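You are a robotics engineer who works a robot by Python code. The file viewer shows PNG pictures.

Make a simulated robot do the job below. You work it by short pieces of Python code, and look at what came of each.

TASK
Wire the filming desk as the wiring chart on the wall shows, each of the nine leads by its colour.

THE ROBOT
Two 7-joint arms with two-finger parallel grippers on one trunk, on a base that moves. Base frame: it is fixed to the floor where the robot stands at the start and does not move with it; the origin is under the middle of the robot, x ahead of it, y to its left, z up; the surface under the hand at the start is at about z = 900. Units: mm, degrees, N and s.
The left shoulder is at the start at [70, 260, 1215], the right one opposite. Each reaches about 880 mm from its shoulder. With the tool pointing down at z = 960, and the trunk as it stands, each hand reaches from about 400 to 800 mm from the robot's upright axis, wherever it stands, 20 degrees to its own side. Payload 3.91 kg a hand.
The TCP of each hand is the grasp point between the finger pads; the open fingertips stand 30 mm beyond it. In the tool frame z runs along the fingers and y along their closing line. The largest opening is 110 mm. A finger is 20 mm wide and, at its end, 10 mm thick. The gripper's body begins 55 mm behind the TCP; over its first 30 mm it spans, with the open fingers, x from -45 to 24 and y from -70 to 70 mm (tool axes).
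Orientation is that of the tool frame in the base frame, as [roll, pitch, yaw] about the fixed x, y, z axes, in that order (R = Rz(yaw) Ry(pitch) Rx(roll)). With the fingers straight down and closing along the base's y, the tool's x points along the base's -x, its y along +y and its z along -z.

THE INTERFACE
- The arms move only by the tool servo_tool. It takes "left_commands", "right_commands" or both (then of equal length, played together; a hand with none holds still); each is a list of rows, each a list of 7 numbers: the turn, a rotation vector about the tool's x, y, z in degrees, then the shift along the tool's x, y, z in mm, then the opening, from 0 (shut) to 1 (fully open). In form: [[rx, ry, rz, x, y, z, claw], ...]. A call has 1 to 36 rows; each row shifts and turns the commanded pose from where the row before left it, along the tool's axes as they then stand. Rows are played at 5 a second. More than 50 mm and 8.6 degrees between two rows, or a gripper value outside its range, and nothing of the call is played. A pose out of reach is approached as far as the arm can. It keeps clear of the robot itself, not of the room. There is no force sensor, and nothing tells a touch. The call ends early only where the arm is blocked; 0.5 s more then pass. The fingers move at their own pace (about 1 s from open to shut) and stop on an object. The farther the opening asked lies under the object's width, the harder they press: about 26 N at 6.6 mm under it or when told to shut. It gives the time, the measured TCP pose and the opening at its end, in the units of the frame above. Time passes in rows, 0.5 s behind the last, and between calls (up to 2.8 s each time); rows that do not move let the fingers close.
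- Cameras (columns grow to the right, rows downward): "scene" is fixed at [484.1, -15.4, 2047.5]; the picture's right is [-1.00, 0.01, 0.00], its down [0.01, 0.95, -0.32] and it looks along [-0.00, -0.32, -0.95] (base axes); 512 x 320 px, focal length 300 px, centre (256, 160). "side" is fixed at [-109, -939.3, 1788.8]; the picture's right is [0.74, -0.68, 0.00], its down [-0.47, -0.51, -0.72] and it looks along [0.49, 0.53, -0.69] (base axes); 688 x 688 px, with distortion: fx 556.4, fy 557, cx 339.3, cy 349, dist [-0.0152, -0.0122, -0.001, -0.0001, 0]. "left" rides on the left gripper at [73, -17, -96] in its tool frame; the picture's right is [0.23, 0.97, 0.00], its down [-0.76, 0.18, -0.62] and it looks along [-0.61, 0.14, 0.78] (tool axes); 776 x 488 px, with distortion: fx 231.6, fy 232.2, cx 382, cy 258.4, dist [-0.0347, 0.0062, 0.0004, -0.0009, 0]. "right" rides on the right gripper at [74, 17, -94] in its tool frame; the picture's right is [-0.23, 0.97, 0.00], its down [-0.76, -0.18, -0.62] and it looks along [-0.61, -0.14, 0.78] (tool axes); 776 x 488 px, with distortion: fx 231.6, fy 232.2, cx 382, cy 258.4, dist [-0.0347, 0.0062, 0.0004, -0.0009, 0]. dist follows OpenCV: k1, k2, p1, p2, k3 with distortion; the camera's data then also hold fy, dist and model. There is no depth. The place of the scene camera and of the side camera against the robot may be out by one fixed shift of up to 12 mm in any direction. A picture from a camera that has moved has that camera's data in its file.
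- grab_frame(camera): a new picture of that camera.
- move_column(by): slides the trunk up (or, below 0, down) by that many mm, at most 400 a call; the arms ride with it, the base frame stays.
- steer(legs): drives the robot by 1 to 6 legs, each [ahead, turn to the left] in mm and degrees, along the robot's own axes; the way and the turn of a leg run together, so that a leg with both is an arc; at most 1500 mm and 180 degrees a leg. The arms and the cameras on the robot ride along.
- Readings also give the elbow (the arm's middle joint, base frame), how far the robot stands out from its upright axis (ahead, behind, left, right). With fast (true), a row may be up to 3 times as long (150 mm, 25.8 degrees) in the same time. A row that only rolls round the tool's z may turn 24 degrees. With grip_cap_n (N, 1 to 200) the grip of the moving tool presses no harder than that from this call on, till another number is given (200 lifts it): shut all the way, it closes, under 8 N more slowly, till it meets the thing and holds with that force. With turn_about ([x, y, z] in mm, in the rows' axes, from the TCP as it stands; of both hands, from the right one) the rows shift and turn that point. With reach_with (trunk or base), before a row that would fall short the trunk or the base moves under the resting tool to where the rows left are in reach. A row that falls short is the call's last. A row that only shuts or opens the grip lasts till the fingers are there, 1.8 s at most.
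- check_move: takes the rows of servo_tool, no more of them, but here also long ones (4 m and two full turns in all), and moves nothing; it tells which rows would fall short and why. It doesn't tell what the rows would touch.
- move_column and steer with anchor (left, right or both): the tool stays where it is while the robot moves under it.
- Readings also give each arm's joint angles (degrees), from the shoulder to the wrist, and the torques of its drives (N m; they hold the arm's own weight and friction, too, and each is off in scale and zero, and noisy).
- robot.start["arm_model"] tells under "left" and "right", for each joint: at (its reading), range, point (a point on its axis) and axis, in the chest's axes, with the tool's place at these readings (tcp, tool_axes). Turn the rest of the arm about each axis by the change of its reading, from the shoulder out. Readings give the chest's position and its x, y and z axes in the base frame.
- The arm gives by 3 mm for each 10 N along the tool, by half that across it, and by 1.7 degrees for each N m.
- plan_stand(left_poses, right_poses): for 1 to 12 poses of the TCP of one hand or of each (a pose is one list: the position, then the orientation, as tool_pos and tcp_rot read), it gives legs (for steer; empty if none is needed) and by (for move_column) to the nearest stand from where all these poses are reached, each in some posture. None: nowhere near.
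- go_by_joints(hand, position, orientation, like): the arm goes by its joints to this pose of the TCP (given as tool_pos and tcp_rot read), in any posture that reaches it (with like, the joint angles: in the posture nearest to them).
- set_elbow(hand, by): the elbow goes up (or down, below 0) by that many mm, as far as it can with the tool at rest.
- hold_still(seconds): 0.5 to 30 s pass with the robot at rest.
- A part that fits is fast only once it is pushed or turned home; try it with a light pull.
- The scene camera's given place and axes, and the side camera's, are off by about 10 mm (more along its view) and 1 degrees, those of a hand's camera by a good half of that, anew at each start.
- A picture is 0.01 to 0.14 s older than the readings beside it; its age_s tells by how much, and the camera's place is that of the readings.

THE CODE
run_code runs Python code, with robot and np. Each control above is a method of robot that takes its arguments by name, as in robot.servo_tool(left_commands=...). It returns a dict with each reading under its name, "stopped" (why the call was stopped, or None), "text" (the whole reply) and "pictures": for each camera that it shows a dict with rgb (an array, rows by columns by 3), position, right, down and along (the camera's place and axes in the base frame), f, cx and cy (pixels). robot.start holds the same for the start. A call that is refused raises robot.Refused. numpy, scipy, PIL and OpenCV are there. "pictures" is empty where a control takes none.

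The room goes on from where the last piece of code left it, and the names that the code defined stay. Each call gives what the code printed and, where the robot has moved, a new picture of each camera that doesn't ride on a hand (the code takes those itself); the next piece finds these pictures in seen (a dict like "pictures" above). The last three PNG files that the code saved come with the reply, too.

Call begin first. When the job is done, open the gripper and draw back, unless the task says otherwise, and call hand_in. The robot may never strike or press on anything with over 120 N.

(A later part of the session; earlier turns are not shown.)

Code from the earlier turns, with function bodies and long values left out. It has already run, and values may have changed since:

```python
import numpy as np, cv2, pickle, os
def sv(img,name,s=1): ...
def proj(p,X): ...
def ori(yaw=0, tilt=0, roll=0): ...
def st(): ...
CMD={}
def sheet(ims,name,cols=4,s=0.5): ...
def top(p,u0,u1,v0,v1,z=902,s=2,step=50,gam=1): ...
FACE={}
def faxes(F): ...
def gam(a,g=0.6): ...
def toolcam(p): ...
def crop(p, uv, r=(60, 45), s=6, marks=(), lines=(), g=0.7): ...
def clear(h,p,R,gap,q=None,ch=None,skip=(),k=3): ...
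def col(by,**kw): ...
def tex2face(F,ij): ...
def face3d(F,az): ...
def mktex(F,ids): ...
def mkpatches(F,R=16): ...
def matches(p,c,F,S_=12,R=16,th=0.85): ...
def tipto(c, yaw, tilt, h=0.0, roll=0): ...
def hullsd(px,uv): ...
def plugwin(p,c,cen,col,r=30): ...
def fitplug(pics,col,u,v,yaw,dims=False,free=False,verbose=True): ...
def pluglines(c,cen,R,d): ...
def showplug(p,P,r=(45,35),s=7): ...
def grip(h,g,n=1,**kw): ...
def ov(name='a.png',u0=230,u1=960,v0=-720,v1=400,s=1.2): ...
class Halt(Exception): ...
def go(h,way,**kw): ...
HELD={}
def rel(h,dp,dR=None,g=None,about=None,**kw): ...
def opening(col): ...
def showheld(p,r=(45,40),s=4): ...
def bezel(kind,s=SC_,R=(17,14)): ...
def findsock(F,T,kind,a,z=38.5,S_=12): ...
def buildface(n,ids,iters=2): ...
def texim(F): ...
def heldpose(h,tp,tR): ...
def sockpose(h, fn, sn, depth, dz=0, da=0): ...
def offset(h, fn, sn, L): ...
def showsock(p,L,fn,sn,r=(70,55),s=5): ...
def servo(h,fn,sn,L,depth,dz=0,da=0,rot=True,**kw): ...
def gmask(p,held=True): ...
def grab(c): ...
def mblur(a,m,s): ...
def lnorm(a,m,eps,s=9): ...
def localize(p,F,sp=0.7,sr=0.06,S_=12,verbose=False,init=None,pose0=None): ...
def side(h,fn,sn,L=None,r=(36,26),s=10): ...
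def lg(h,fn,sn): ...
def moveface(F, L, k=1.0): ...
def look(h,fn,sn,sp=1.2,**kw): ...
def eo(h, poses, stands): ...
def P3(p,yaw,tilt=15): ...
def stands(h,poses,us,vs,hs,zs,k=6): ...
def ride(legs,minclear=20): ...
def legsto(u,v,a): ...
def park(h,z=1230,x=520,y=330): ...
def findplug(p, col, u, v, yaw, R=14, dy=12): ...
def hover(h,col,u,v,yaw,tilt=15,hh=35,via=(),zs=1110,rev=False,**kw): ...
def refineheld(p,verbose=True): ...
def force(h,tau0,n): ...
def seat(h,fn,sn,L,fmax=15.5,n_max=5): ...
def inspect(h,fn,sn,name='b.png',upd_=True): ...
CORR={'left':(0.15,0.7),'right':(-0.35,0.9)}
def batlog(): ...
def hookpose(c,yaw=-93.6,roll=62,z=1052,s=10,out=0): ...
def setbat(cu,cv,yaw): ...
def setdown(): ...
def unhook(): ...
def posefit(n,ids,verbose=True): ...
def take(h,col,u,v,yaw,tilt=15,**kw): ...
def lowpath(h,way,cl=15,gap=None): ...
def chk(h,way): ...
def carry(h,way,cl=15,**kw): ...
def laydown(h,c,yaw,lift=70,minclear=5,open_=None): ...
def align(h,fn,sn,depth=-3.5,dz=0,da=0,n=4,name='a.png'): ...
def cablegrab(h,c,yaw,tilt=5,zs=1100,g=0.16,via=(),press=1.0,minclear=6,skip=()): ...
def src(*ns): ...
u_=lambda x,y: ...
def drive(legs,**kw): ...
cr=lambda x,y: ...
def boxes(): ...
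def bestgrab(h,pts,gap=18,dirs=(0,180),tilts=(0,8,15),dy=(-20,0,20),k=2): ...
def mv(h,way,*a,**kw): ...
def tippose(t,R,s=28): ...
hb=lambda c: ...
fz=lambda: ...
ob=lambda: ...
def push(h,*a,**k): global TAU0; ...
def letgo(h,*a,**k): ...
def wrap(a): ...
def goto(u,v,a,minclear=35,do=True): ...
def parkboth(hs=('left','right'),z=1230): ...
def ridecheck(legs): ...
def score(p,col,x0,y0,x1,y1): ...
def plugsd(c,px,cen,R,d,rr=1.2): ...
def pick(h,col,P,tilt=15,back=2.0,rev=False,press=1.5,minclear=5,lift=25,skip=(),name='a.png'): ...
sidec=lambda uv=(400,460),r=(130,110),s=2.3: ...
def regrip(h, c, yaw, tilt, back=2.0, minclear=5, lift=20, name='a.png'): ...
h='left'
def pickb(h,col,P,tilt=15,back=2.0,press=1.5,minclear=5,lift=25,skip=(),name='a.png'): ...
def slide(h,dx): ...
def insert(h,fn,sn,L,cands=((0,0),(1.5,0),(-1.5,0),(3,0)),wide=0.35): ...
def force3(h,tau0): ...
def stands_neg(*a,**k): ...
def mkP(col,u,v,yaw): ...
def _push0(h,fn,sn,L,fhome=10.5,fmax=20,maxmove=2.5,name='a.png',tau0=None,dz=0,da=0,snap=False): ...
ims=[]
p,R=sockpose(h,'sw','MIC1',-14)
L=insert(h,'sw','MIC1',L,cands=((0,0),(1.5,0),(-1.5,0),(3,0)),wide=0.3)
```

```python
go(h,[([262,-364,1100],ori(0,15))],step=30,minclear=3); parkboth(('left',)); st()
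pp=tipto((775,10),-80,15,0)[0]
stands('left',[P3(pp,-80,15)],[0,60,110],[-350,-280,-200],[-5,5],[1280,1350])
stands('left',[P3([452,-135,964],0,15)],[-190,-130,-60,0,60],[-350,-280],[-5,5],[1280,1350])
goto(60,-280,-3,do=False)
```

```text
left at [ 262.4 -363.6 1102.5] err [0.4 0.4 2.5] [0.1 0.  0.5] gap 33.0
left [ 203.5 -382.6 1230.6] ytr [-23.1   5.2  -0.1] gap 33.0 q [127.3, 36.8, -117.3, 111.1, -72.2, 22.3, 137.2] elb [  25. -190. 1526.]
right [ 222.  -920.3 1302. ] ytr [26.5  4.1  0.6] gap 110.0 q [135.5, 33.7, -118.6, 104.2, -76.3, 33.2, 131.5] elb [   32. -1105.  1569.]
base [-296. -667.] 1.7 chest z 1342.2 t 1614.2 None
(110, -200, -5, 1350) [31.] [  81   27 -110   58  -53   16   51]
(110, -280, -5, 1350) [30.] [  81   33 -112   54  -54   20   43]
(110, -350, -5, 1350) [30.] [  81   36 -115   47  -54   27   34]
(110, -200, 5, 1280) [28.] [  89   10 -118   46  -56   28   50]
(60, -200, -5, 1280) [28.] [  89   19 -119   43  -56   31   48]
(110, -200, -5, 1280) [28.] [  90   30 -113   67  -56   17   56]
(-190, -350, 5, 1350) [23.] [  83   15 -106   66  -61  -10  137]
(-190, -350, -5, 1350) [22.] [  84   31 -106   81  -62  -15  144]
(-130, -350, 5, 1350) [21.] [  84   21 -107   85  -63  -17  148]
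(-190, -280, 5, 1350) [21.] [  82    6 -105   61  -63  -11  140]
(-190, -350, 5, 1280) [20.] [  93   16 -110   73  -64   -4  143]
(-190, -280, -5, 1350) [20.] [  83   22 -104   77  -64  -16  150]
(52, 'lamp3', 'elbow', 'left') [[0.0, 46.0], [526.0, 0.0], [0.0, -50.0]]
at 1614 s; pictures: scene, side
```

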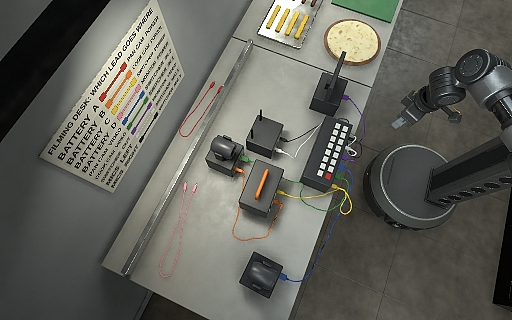

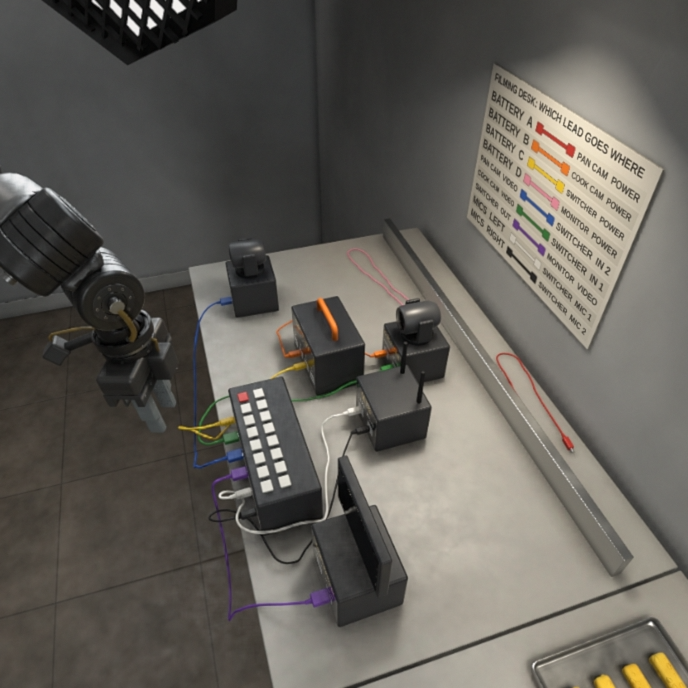

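```python
col(-40); goto(-150,-345,-2); st()
print(ridecheck([[255,0]])); drive([[255,0]]); st()
```

```text
col 1301.7 None
(92, 'screen', 'finger', 'right') [[-80.0, 0.0], [0.0, 53.0], [395.0, 0.0], [0.0, -57.0]]
base [-146. -342.] -1.9 None
left [ 370.5  -88.2 1189.9] ytr [-27.    5.1  -0.1] gap 33.0 q [128.2, 36.3, -118.6, 111.2, -71.0, 22.7, 137.0] elb [ 200.  112. 1487.]
right [ 356.6 -623.8 1261.8] ytr [23.1  4.1  0.7] gap 110.0 q [135.6, 33.6, -118.5, 104.0, -76.4, 33.4, 131.4] elb [ 154. -794. 1527.]
base [-146. -342.] -1.9 chest z 1302.3 t 1626.2 None
((73, 'cookhead', 'finger', 'left'), array([ 109., -350.,   -2.]))
base [ 113. -347.] -2.0 None
left [ 626.8  -95.4 1188.5] ytr [-27.    5.1  -0.1] gap 33.0 q [128.2, 36.3, -118.6, 111.2, -71.0, 22.7, 137.0] elb [ 458.  104. 1488.]
right [ 614.6 -631.3 1261.6] ytr [23.1  4.1  0.7] gap 110.0 q [135.6, 33.6, -118.5, 104.0, -76.4, 33.4, 131.4] elb [ 414. -802. 1528.]
base [ 113. -347.] -2.0 chest z 1301.2 t 1630.3 None
at 1630 s; pictures: scene, side
```

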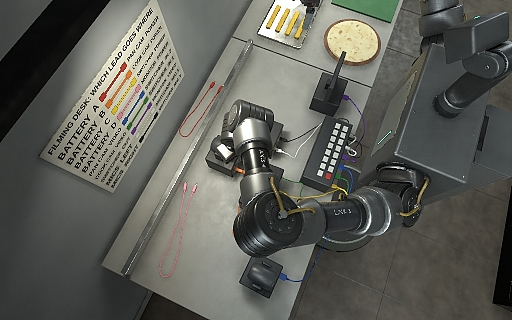

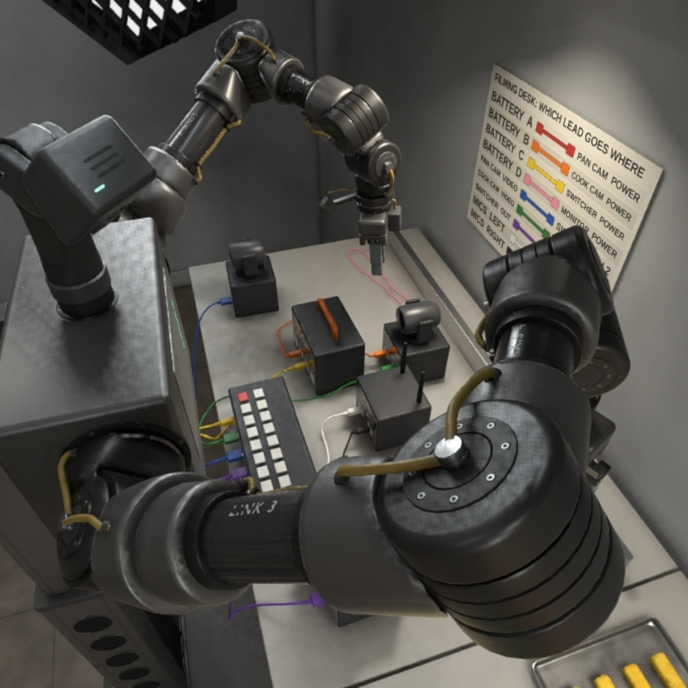

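```python
go(h,[([720,30,1170],ori(-70,12),opening('pink')),([765,45,1090],ori(-80,15))],step=35); st()
a=grab(h); sv(top(a,700,860,-60,200,s=3.5),'b.png',1); P=findplug(a,'pink',775,10,-80); P2=findplug(a,'pink',810,20,-70)
for t in (10,15,20): print(t,clear(h,*tipto(P['c'][:2],P['yaw'],t,0),23),clear(h,*tipto(P2['c'][:2],P2['yaw'],t,0),23))
```

```text
left at [ 764.5   43.7 1090.9] err [-0.5 -1.3  0.9] [-0.2 -0.   0.1] gap 23.0
left [ 764.5   43.7 1090.9] ytr [-79.9  15.2  -0. ] gap 23.0 q [109.2, 36.9, -128.1, 60.9, -63.3, 38.0, 40.3] elb [ 501.  112. 1386.]
right [ 614.3 -631.5 1261.7] ytr [23.1  4.1  0.7] gap 110.0 q [135.8, 33.5, -118.5, 103.8, -76.6, 33.6, 131.2] elb [ 413. -802. 1526.]
base [ 113. -347.] -2.0 chest z 1298.9 t 1633.4 None
pink plug [773.48  14.78 -86.23] rms 0.17 n 458
pink plug [810.2   21.76 -72.1 ] rms 0.17 n 450
10 [(22, 'rail', 'finger'), (67, 'cook', 'bump'), (78, 'cookhead', 'bump')] [(-10, 'rail', 'finger'), (69, 'cook', 'bump'), (75, 'wall', 'body')]
15 [(22, 'rail', 'finger'), (75, 'cook', 'bump'), (86, 'cookhead', 'bump')] [(-9, 'rail', 'finger'), (76, 'cook', 'bump'), (77, 'wall', 'body')]
20 [(22, 'rail', 'body'), (83, 'cook', 'bump'), (94, 'cookhead', 'bump')] [(-8, 'rail', 'finger'), (79, 'wall', 'body'), (83, 'cook', 'bump')]
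at 1633 s; pictures: scene, side, b.png
```

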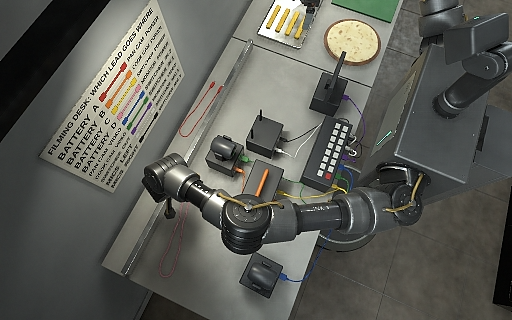

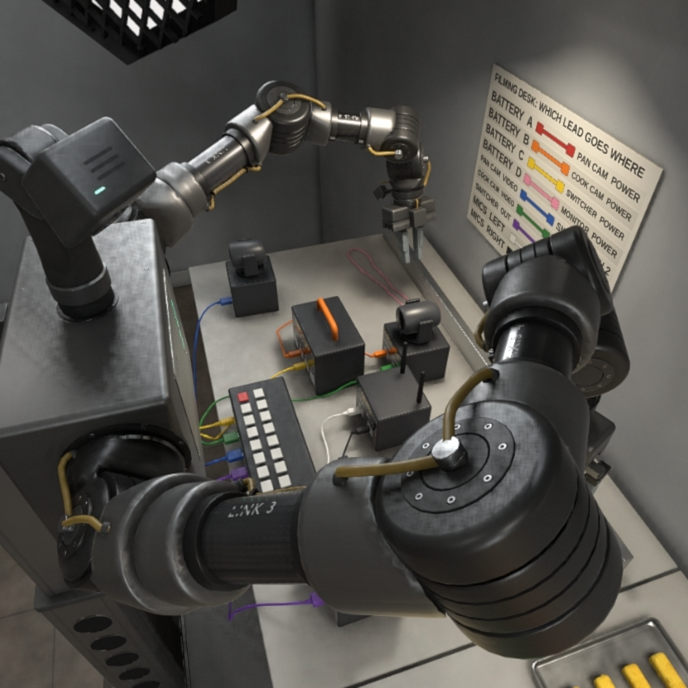

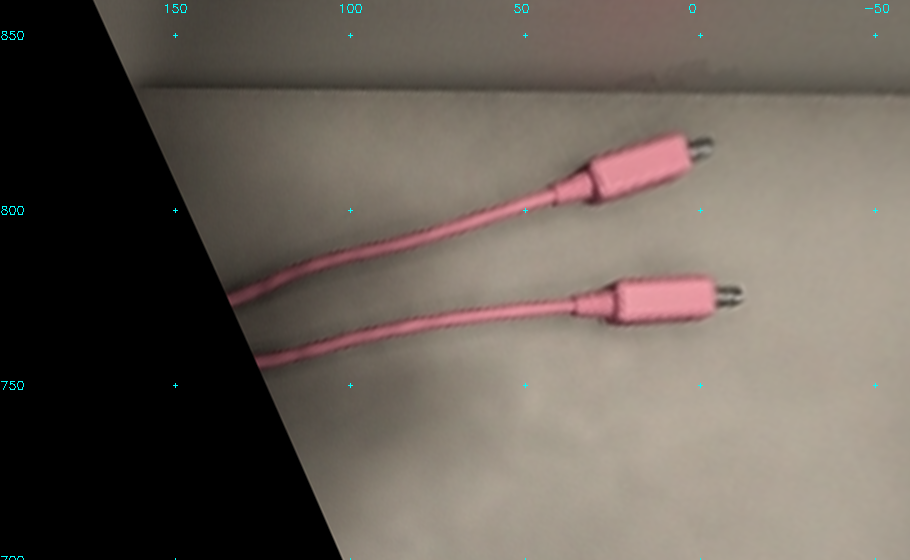

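```python
b,c=take(h,'pink',*P['c'][:2],P['yaw'],tilt=15,zs=1030,minclear=8)
p,R=sockpose(h,'bat','D',-12); print(p,clear(h,p,R,11),clear(h,*sockpose(h,'bat','D',9),11))
R0=CMD[h][1]
go(h,[([740,40,1020],R0),([640,110,1090],ori(-55,15)),([520,110,1130],ori(-30,15))],step=28)
sv(top(grab('scene'),250,900,-250,400,s=1.3),'b.png',1)
```

```text
left at [777.1  23.5 966.8] err [4.1 2.  0.2] [ 0.1  0.  -0.1] gap 23.0
pink plug [773.69  15.26 -86.26] rms 0.24 n 627
pink plug [773.7   15.19 -86.29] rms 0.24 n 628
pink plug [773.42  14.69 -86.14] rms 0.29 n 664
gap 10.9 TCP z 932.2 expected 931.6 pitch 15.01
in grip: along,left [-0.74  0.07] rms 0.35 219
[ 435.3156647  -135.23836456  963.38849024] [(6, 'sw', 'mount'), (15, 'bat', 'bump'), (21, 'keys', 'camera')] [(4, 'bat', 'finger'), (13, 'sw', 'body'), (21, 'keys', 'camera')]
left at [ 519.   109.6 1130.2] err [-1.  -0.4  0.2] [-0.2  0.  -0.1] gap 10.8
at 1643 s; pictures: scene, side, a.png, b.png
```

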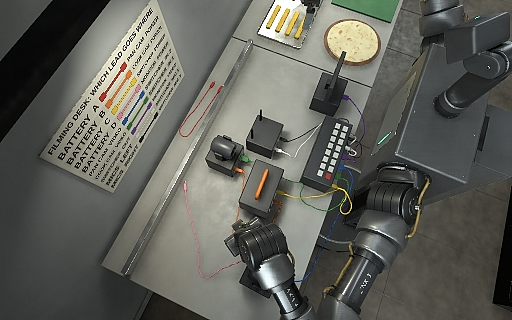

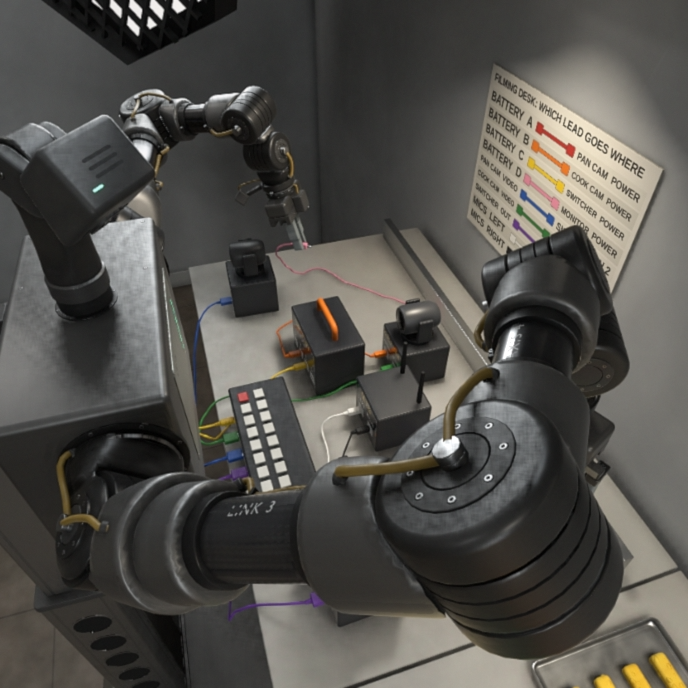

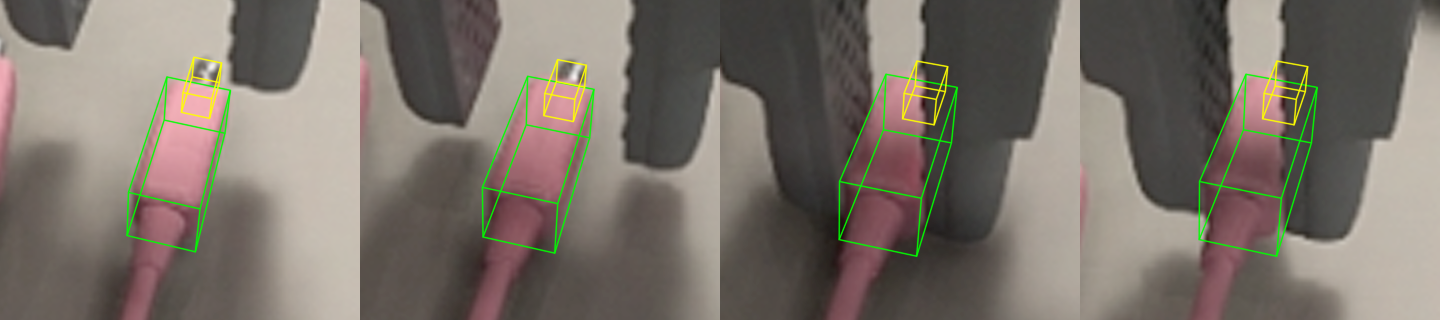

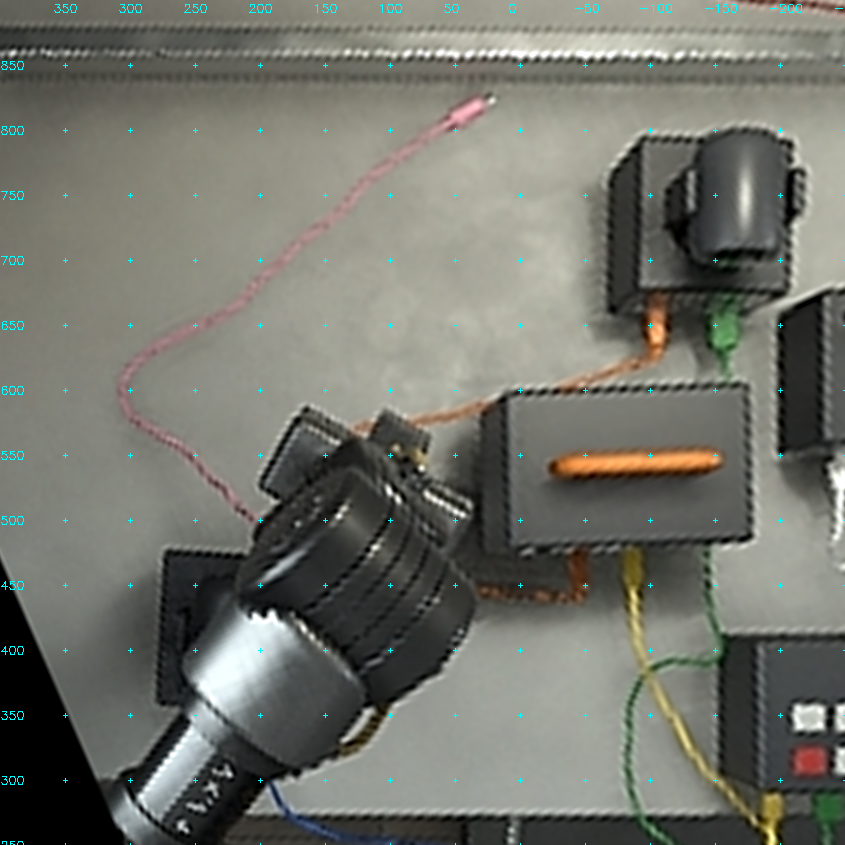

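```python
go(h,[([470,50,1130],ori(-15,15))],step=28)
drive([[-295,0]],anchor='left'); col(45,anchor='left'); st()
for d in (-12,-8,-5,-3,0,5,9): print(d,clear(h,*sockpose(h,'bat','D',d),11,k=3))
p,R=sockpose(h,'bat','D',-8)
go(h,[([435,-30,1110],R),(p+[0,0,110],R)],step=25)
a=grab(h); L=localize(a,FACE['bat'],2.5,sy=2,verbose=True); sv(gam(a['rgb'][::-1,::-1].copy(),0.6),'b.png',1.3)
```

```text
NOT MOVED left hand would fall short: row 1 (row 1: joint 4 at its end (1 is at the shoulder); short by 14.0 mm and 3.0 degrees; the last pose is in reach with the trunk moved by -50.0 mm; with reach_with the robot looks for a place from which the rows are in reach)
Traceback (most recent call last):
  File "code298", line 1, in <module>
    go(h,[([470,50,1130],ori(-15,15))],step=28)
    ~~^^^^^^^^^^^^^^^^^^^^^^^^^^^^^^^^^^^^^^^^^
  File "code49", line 5, in go
    if not _go(h,way,**kw): raise Halt('move not made or stopped')
                            ^^^^^^^^^^^^^^^^^^^^^^^^^^^^^^^^^^^^^^
Halt: move not made or stopped
at 1643 s; pictures: scene, side
```

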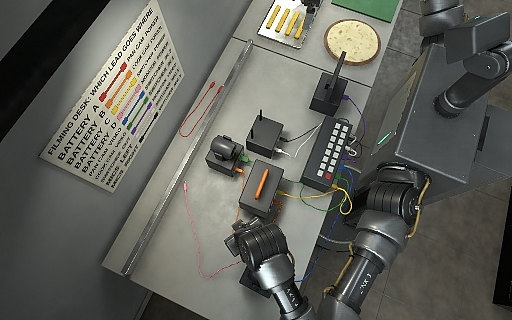

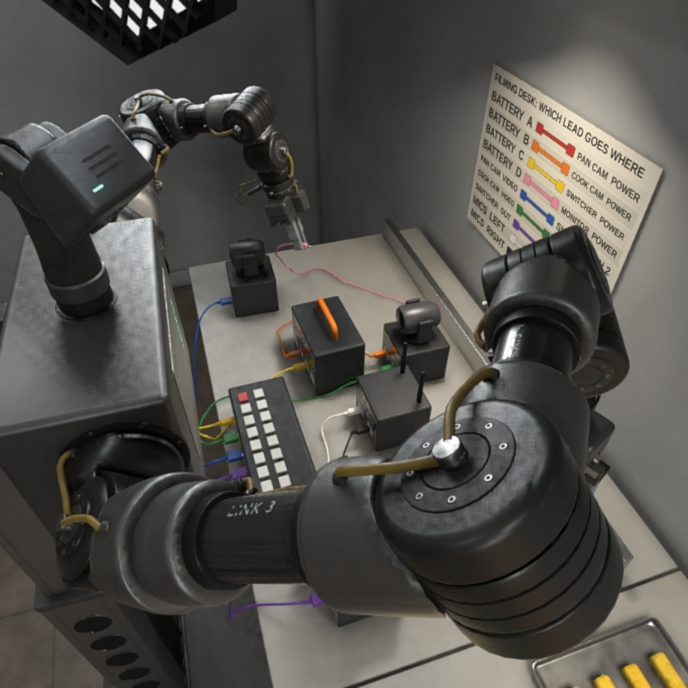

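```python
drive([[-150,0]],anchor='left')
go(h,[([470,50,1130],ori(-15,15))],step=28)
drive([[-145,0]],anchor='left'); col(45,anchor='left'); st()
for d in (-12,-8,-5,-3,0,5,9): print(d,clear(h,*sockpose(h,'bat','D',d),11,k=3))
p,R=sockpose(h,'bat','D',-8)
go(h,[([435,-30,1110],R),(p+[0,0,110],R)],step=25)
a=grab(h); L=localize(a,FACE['bat'],2.5,sy=2,verbose=True); sv(gam(a['rgb'][::-1,::-1].copy(),0.6),'b.png',1.3)
```

```text
base [ -35. -342.] -1.4 None
left at [ 471.2   51.6 1129.8] err [ 1.2  1.6 -0.2] [ 0.   0.1 -0.1] gap 10.8
base [-187. -341.] -1.4 None
col 1346.2 None
left [ 469.1   52.2 1130.3] ytr [-14.8  15.    0. ] gap 10.8 q [108.8, 43.2, -119.2, 78.2, -62.7, 11.0, 113.3] elb [ 182.  152. 1426.]
right [ 319.  -621.8 1306.8] ytr [23.4  4.   0.7] gap 110.0 q [135.6, 33.6, -118.4, 103.9, -76.6, 33.4, 131.3] elb [ 115. -794. 1572.]
base [-187. -341.] -1.4 chest z 1346.2 t 1657.0 None
-12 [(6, 'sw', 'mount'), (15, 'bat', 'bump'), (21, 'keys', 'camera')]
-8 [(7, 'sw', 'mount'), (12, 'bat', 'bump'), (21, 'keys', 'camera')]
-5 [(9, 'sw', 'mount'), (10, 'bat', 'bump'), (21, 'keys', 'camera')]
-3 [(9, 'bat', 'bump'), (10, 'sw', 'body'), (21, 'keys', 'camera')]
0 [(7, 'bat', 'bump'), (10, 'sw', 'body'), (21, 'keys', 'camera')]
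5 [(7, 'bat', 'bump'), (11, 'sw', 'body'), (21, 'keys', 'camera')]
9 [(4, 'bat', 'finger'), (13, 'sw', 'body'), (21, 'keys', 'camera')]
left at [ 438.7 -134.6 1073.9] err [-0.7  0.5  0.5] [ 0.  -0.1 -0.3] gap 10.8
loc n 258 med 0.78 d [ 0.8  -1.19 -0.33] [ 0.01  0.01 -0.   -0.05] sd [0.14 0.1  0.12 0.07]
at 1659 s; pictures: scene, side, b.png
```

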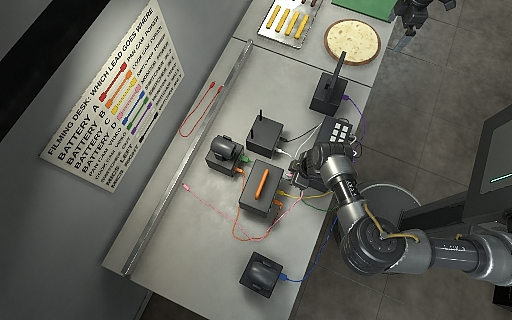

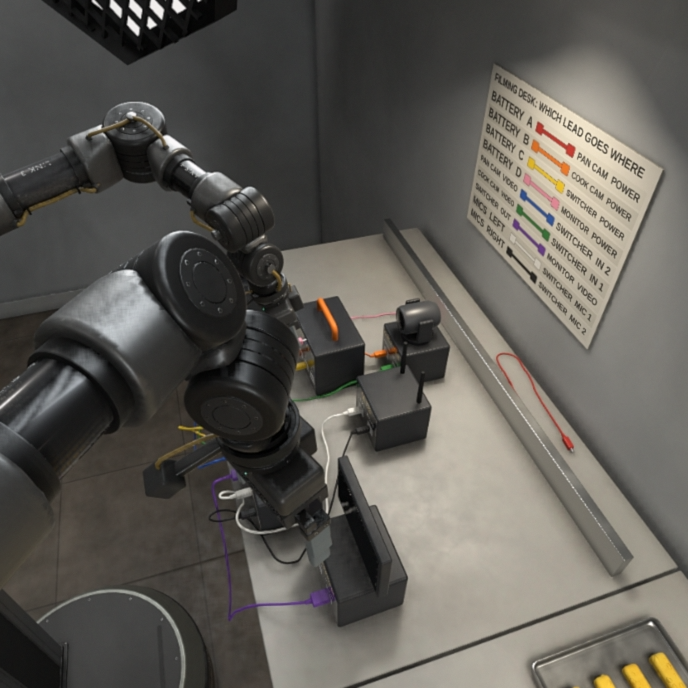

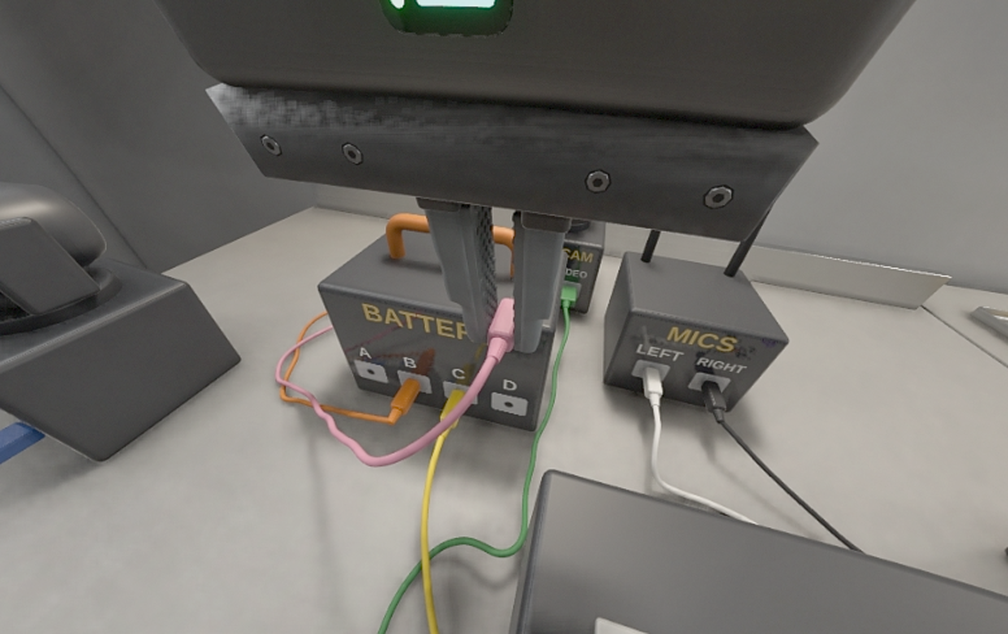

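```python
moveface(FACE['bat'],L,0.7); p,R=sockpose(h,'bat','D',-8)
go(h,(p+[0,0,30],R),step=15,minclear=5); L=look(h,'bat','D',2.0)
go(h,(p+[0,0,0.5],R),step=8,minclear=5,al=0)
L=align(h,'bat','D'); sv(gam(L['pic']['rgb'][::-1,::-1].copy(),0.6),'b.png',1.3)
```

```text
face [475.7 -74.8 900. ] 1.85
left at [ 436.9 -134.   992.6] err [-1.8  0.3 -0.8] [-0.   0.  -0.5] gap 10.8
depth,right,up [-9.24 -0.75 28.43] ypr [-0.4  0.   0. ] n 146 med 0.65 d [ 0.3  0.2 -0.5 -0. ] sd [0.22 0.13 0.13 0.09]
left at [ 439.9 -133.7  963.8] err [ 1.1  0.5 -0.1] [-0.   0.1  0.3] gap 10.8
depth,right,up [-8.9  -1.29  0.77] ypr [0.1 0.1 0. ] n 115 med 0.74 d [-1.8  0.   1.   0.2] sd [0.36 0.19 0.18 0.12]
face [476.9 -74.8 900. ] 1.98
depth,right,up [-3.2   0.79  0.12] ypr [ 0.1  0.  -0. ] n 119 med 0.77 d [-0.4  1.3  0.2  0.1] sd [0.33 0.19 0.18 0.11]
depth,right,up [-2.99  0.36 -0.01] ypr [ 0.   0.1 -0. ] n 118 med 0.76 d [-0.6  0.8  0.5  0.1] sd [0.33 0.19 0.18 0.11]
at 1664 s; pictures: scene, side, a.png, b.png
```

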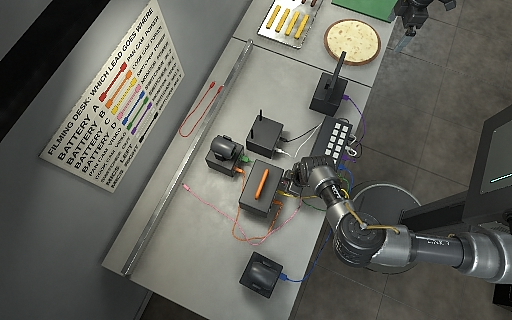

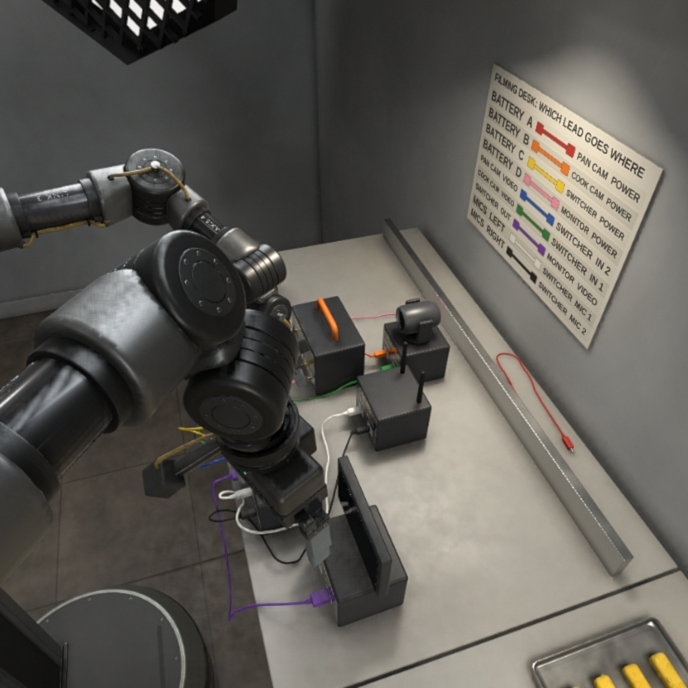

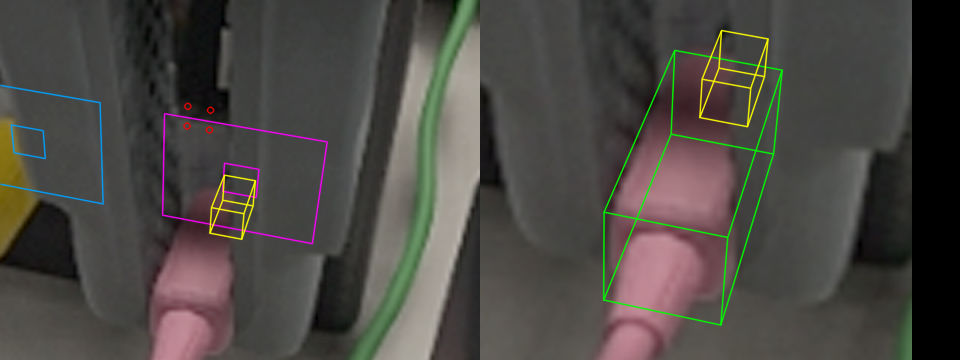

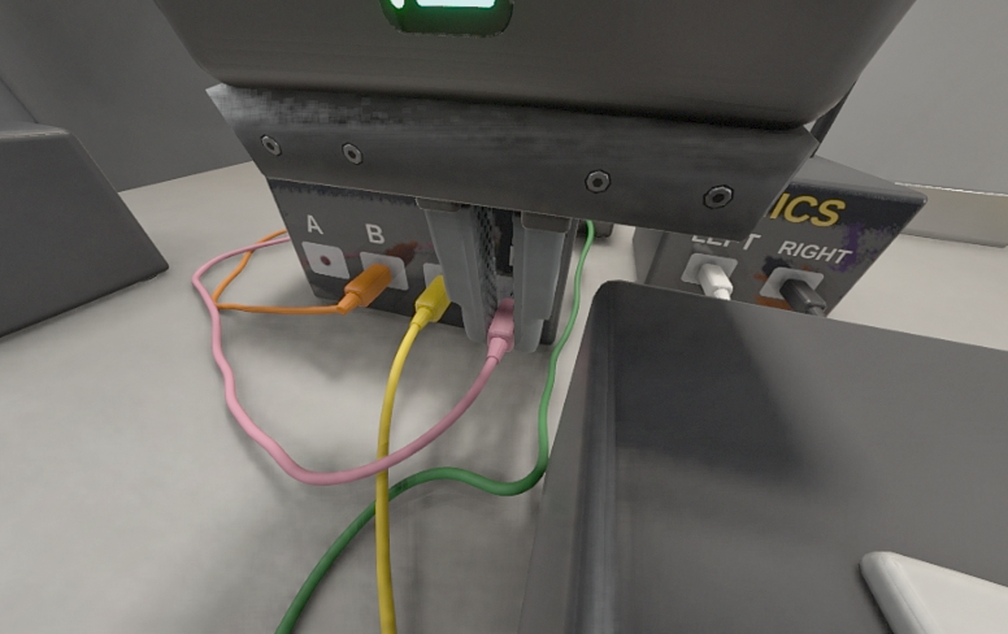

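```python
L=insert(h,'bat','D',L,cands=((0,0),(1.5,0),(-1.5,0)),wide=0.3)
```

```text
0N(z1) -2.1(0.4,-0.0) | 2N(z2) -0.8(0.3,-0.1) | 3N(z-1) 0.2(0.2,-0.2) | 5N(z-2) 1.7(0.2,-0.3) | 7N(z0) 2.6(0.1,-0.3) | 7N(z-1) 5.5(-0.0,-0.4) | 6N(z-2) 6.4(-0.1,-0.5) | 7N(z0) 6.7(0.1,-0.2) | 9N(z-0) 7.4(-0.1,-0.4) | 11N(z-3) 7.3(-0.0,-0.4)
END home snap True ypr [0.1 0.5 0.1] n 128
face [476.4 -76.1 900. ] 1.86
pull F -4.6 depth,right,up [ 7.18  0.01 -0.33] ypr [ 0.2 -0.4  0. ] n 127 med 0.73 d [ 0.2 -0.6  0.1  0.1] sd [0.27 0.14 0.16 0.1 ]
loc n 201 med 0.62 d [-0.2  -0.66 -0.02] [-0.    0.02 -0.   -0.  ] sd [0.11 0.07 0.09 0.08]
face [476.6 -75.5 900. ] 1.86
at 1674 s; pictures: scene, side, a.png, b.png
```

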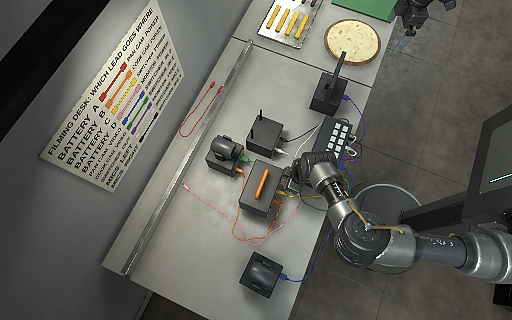

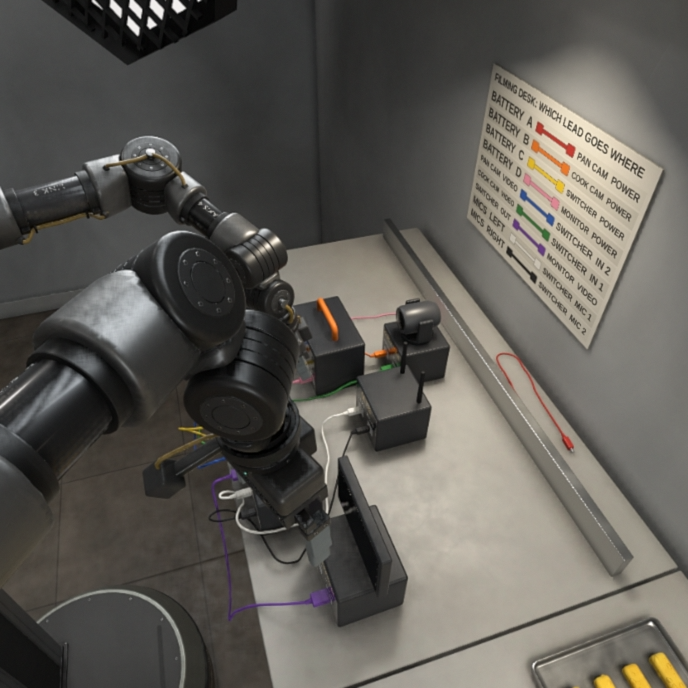

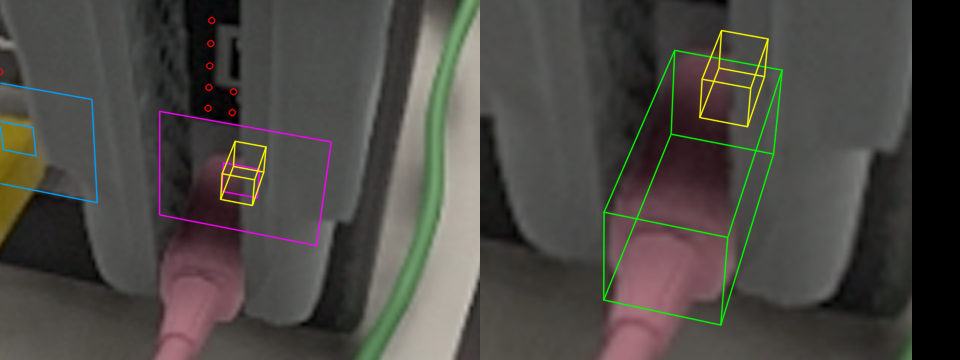

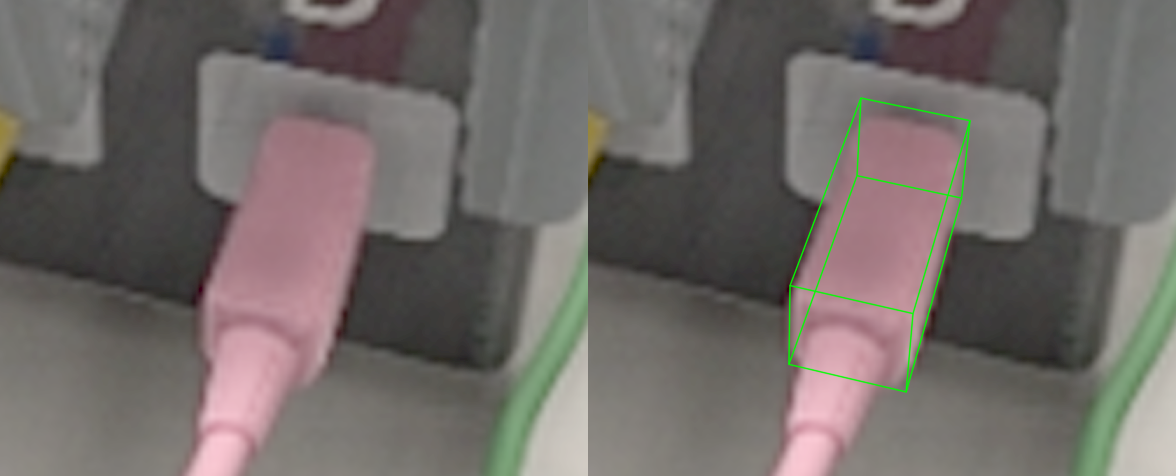

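```python
from PIL import Image
n,r=faxes(FACE['bat']); p0,R=CMD[h]; ims=[]
for k,sn in ((1,'C'),(2,'B')):
    go(h,(p0-r*40*k-n*2+[0,0,3],R),step=15,minclear=3,al=0,quiet=True); inspect(h,'bat',sn,'t.png'); ims.append(np.array(Image.open('t.png').convert('RGB')))
sv(np.vstack(ims),'a.png',0.85)
import os; os.remove('t.png')
```

```text
loc n 174 med 0.76 d [1.23 0.22 2.45] [-0.04 -0.02 -0.    0.06] sd [0.1  0.05 0.07 0.08]
face [475.4 -75.7 900. ] 1.92
loc n 168 med 0.65 d [-1.49 -0.26  0.03] [-0.01  0.04  0.   -0.13] sd [0.08 0.04 0.06 0.08]
face [476.8 -75.4 900. ] 1.79
at 1676 s; pictures: scene, side, a.png
```

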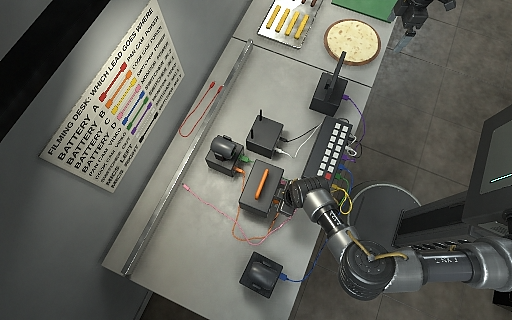

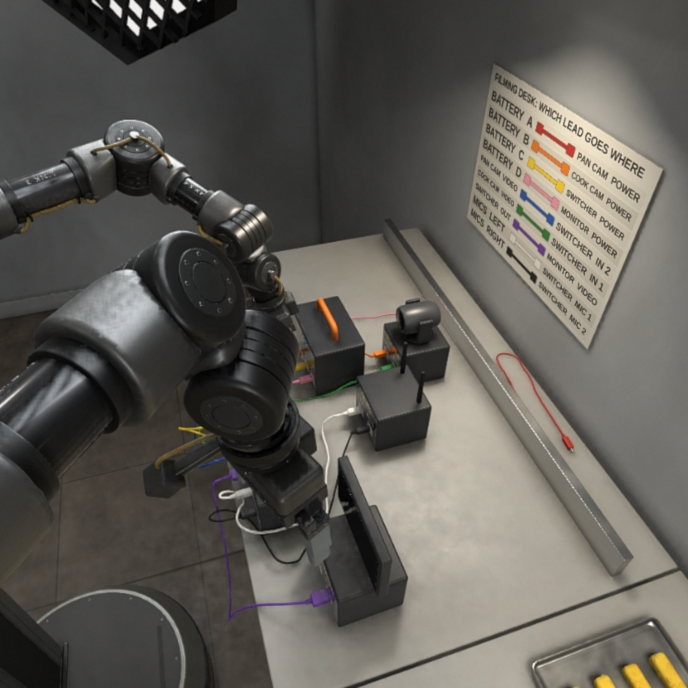

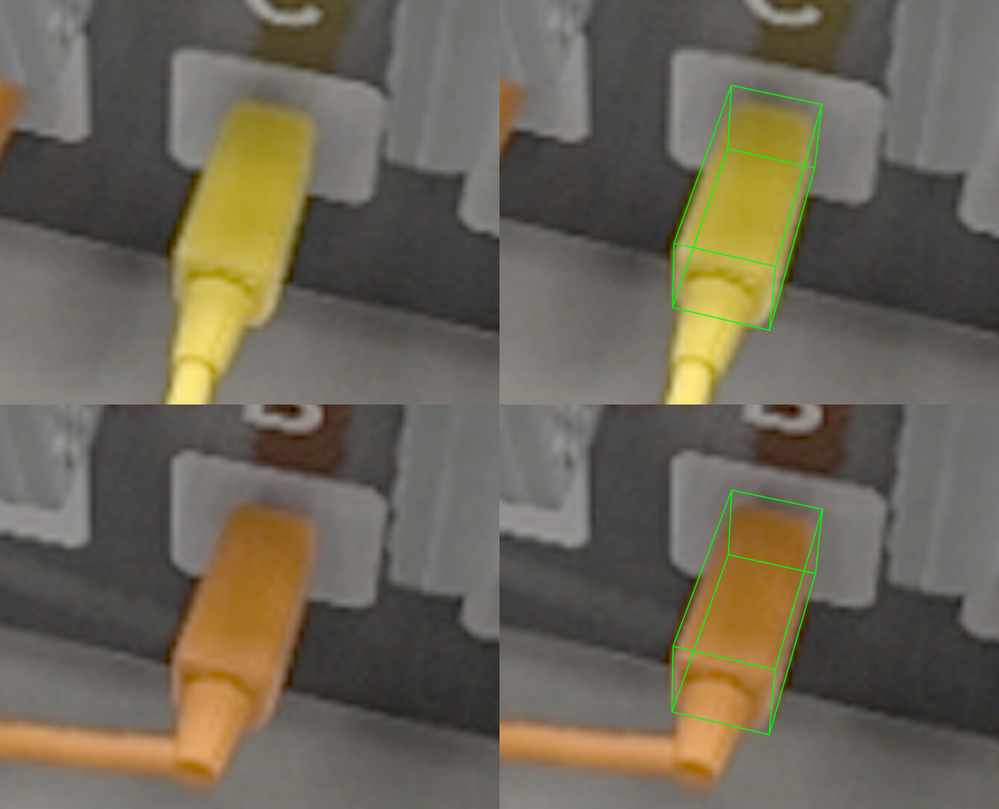

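```python
go(h,[(CMD[h][0]+[-8,0,130],R),([460,40,1170],ori(-15,15),opening('pink'))],step=30,minclear=3)
print(ridecheck([[280,0]])); drive([[280,0]])
go(h,[([745,30,1100],ori(-12,15))],step=30); st()
a=grab(h); sv(top(a,680,860,-70,150,s=3.5),'b.png',1); P=findplug(a,'pink',805,25,-12,dy=18)
for t in (15,): print(t,clear(h,*tipto(P['c'][:2],P['yaw'],t,0),23))
```

```text
left at [ 460.6   39.3 1171.3] err [ 0.6 -0.7  1.3] [-0.3  0.1  0. ] gap 22.9
((87, 'leg', 'base', ''), array([  93., -348.,   -1.]))
base [ 100. -345.] -1.3 None
left at [ 745.5   28.4 1098.6] err [ 0.5 -1.6 -1.4] [-0.3  0.1 -0.4] gap 22.9
left [ 745.5   28.4 1098.6] ytr [-12.4  15.   -0.3] gap 22.9 q [104.1, 43.3, -116.3, 81.2, -61.7, 6.0, 118.4] elb [ 472.  143. 1408.]
right [ 603.1 -627.3 1306.5] ytr [23.5  4.1  0.7] gap 110.0 q [135.4, 33.7, -118.6, 104.2, -76.1, 33.1, 131.6] elb [ 403. -802. 1573.]
base [ 100. -345.] -1.3 chest z 1348.4 t 1683.6 None
pink plug [805.02  22.84 -18.33] rms 0.17 n 393
15 [(6, 'rail', 'finger'), (47, 'cook', 'body'), (60, 'cookhead', 'body')]
at 1684 s; pictures: scene, side, b.png
```

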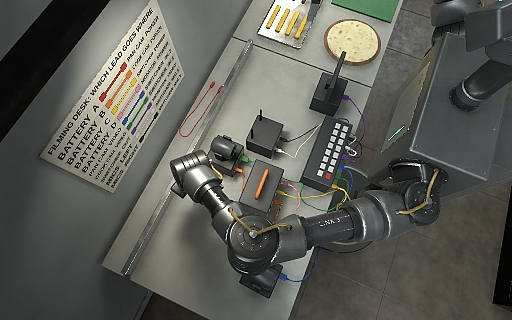

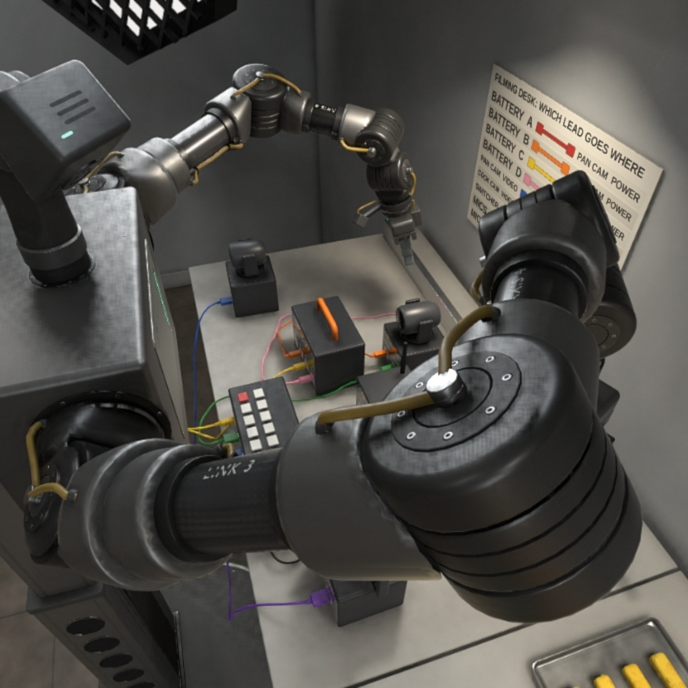

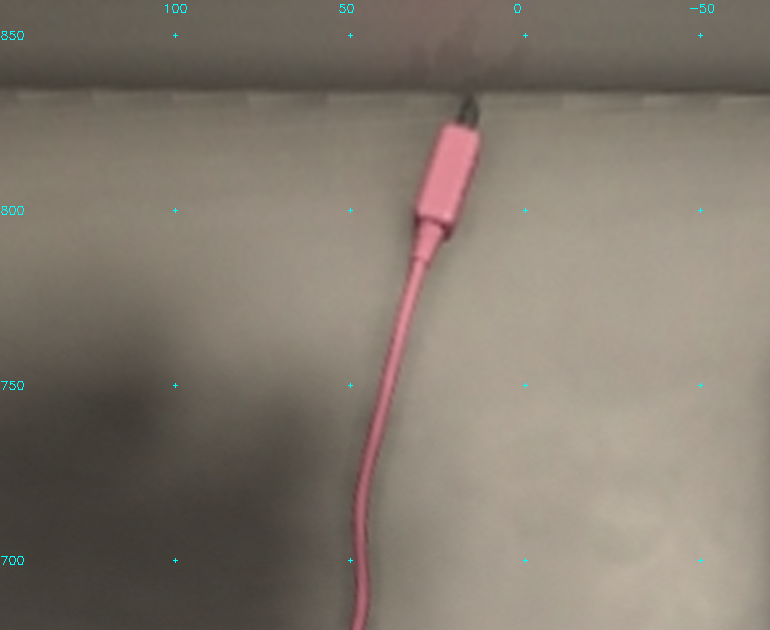

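```python
P=hover(h,'pink',*P['c'][:2],P['yaw'],15,zs=1040,minclear=4)
b,c=pick(h,'pink',P,15,back=2.5,lift=1.5,minclear=3)
rel(h,[-12,3,10],step=6); rel(h,[-20,5,30],step=12); c=grab(h)
H=HELD[h]; H['c']=H['c']+ori(0,15).T@[0,0,CORR[h][1]]; c0=H['c'].copy(); H['c']=refineheld(c); H['c'][1]=CORR[h][0]*H['R'][1,1]; print(c0,H['c'])
sv(np.hstack([showheld(c,(30,36),8),crop(c,proj(toolcam(c),HELD[h]['c']),(30,36),8,g=0.7)]),'b.png',1)
```

```text
left at [796.9  26.  964. ] err [-1.7  1.1 -2.6] [-0.   0.2 -0.2] gap 22.9
pink plug [804.29  23.46 -18.16] rms 0.24 n 648
pink plug [804.31  23.43 -18.13] rms 0.24 n 648
pink plug [805.54  24.2  -17.88] rms 0.26 n 631
gap 11.1 TCP z 932.1 expected 931.6 pitch 15.12
in grip: along,left [-1.78  0.42] rms 0.31 227
[-2.5959879   0.         26.43873438] [-0.87716443  0.15       25.9743172 ]
at 1691 s; pictures: scene, side, a.png, b.png
```

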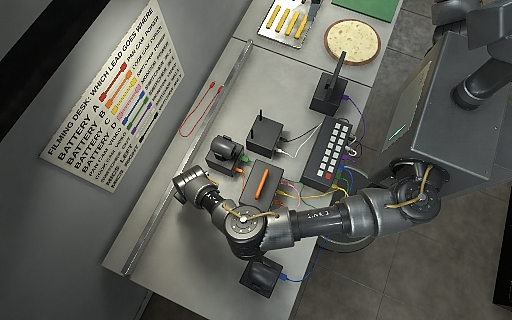

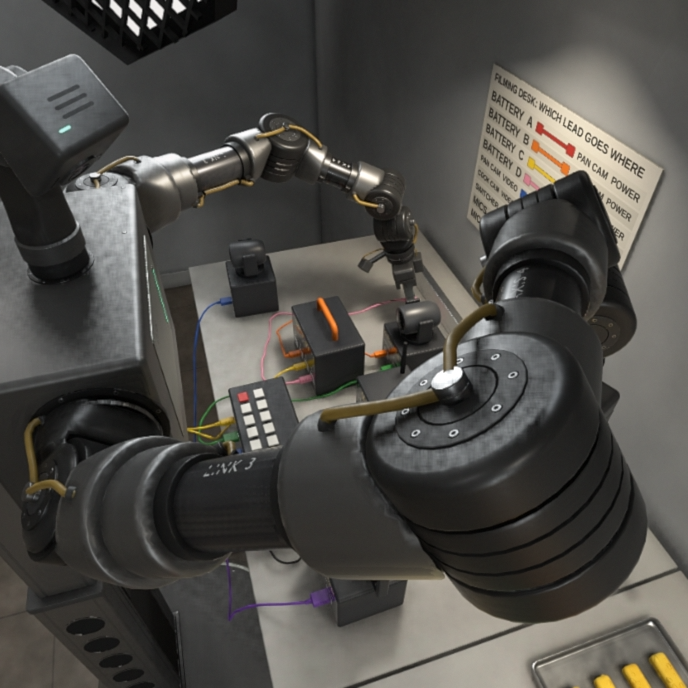

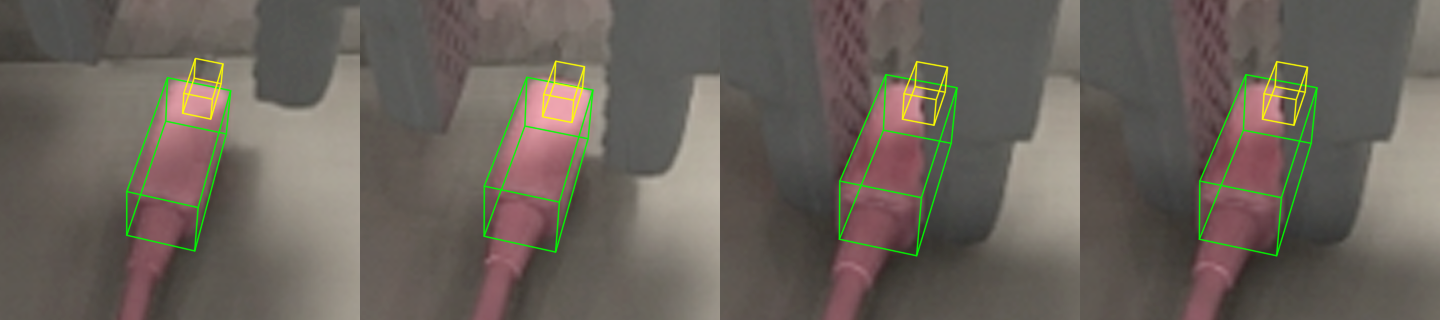

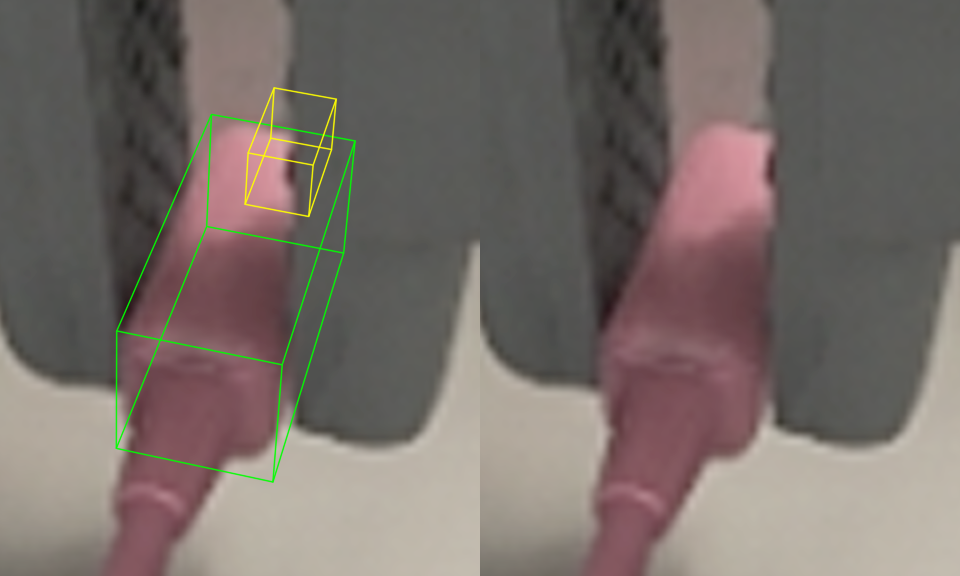

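```python
slide(h,1.5); R0=CMD[h][1]; scs=[]
go(h,[([700,70,1080],ori(-30,15)),([600,95,1170],ori(-50,12))],step=28); scs.append(grab('scene'))
print(ridecheck([[-180,0]])); drive([[-180,0]]); st(); scs.append(grab('scene'))
drive([[-120,0]],anchor='left')
go(h,[([410,0,1230],ori(-60,10)),([420,-120,1260],ori(-70,8))],step=28); scs.append(grab('scene'))
sheet([crop(s_,(275,205),(70,70),3.4)[::-1,::-1].copy() for s_ in scs],'b.png',3,1); sv(gam(grab(h)['rgb'][::-1,::-1].copy(),0.6),'a.png',1.3)
```

```text
left at [ 597.5   94.4 1171.8] err [-2.5 -0.6  1.8] [ 0.1 -0.1  0.1] gap 11.0
((60, 'panhead', 'finger', 'left'), array([ -80., -340.,   -1.]))
base [ -75. -342.] -0.9 None
left [ 416.2  100.9 1171.6] ytr [-49.6  12.    0.2] gap 11.0 q [121.3, 65.5, -118.1, 105.5, -75.3, 14.1, 81.4] elb [ 164.  246. 1435.]
right [ 425.2 -622.1 1307.2] ytr [23.8  4.1  0.6] gap 110.0 q [135.0, 33.9, -118.7, 104.6, -75.8, 32.6, 132.0] elb [ 228. -798. 1572.]
base [ -75. -342.] -0.9 chest z 1352.6 t 1696.8 None
base [-198. -338.] -1.3 None
left at [ 418.6 -122.2 1259.9] err [-1.4 -2.2 -0.1] [-0.1 -0.1 -0.1] gap 11.0
at 1705 s; pictures: scene, side, b.png, a.png
```

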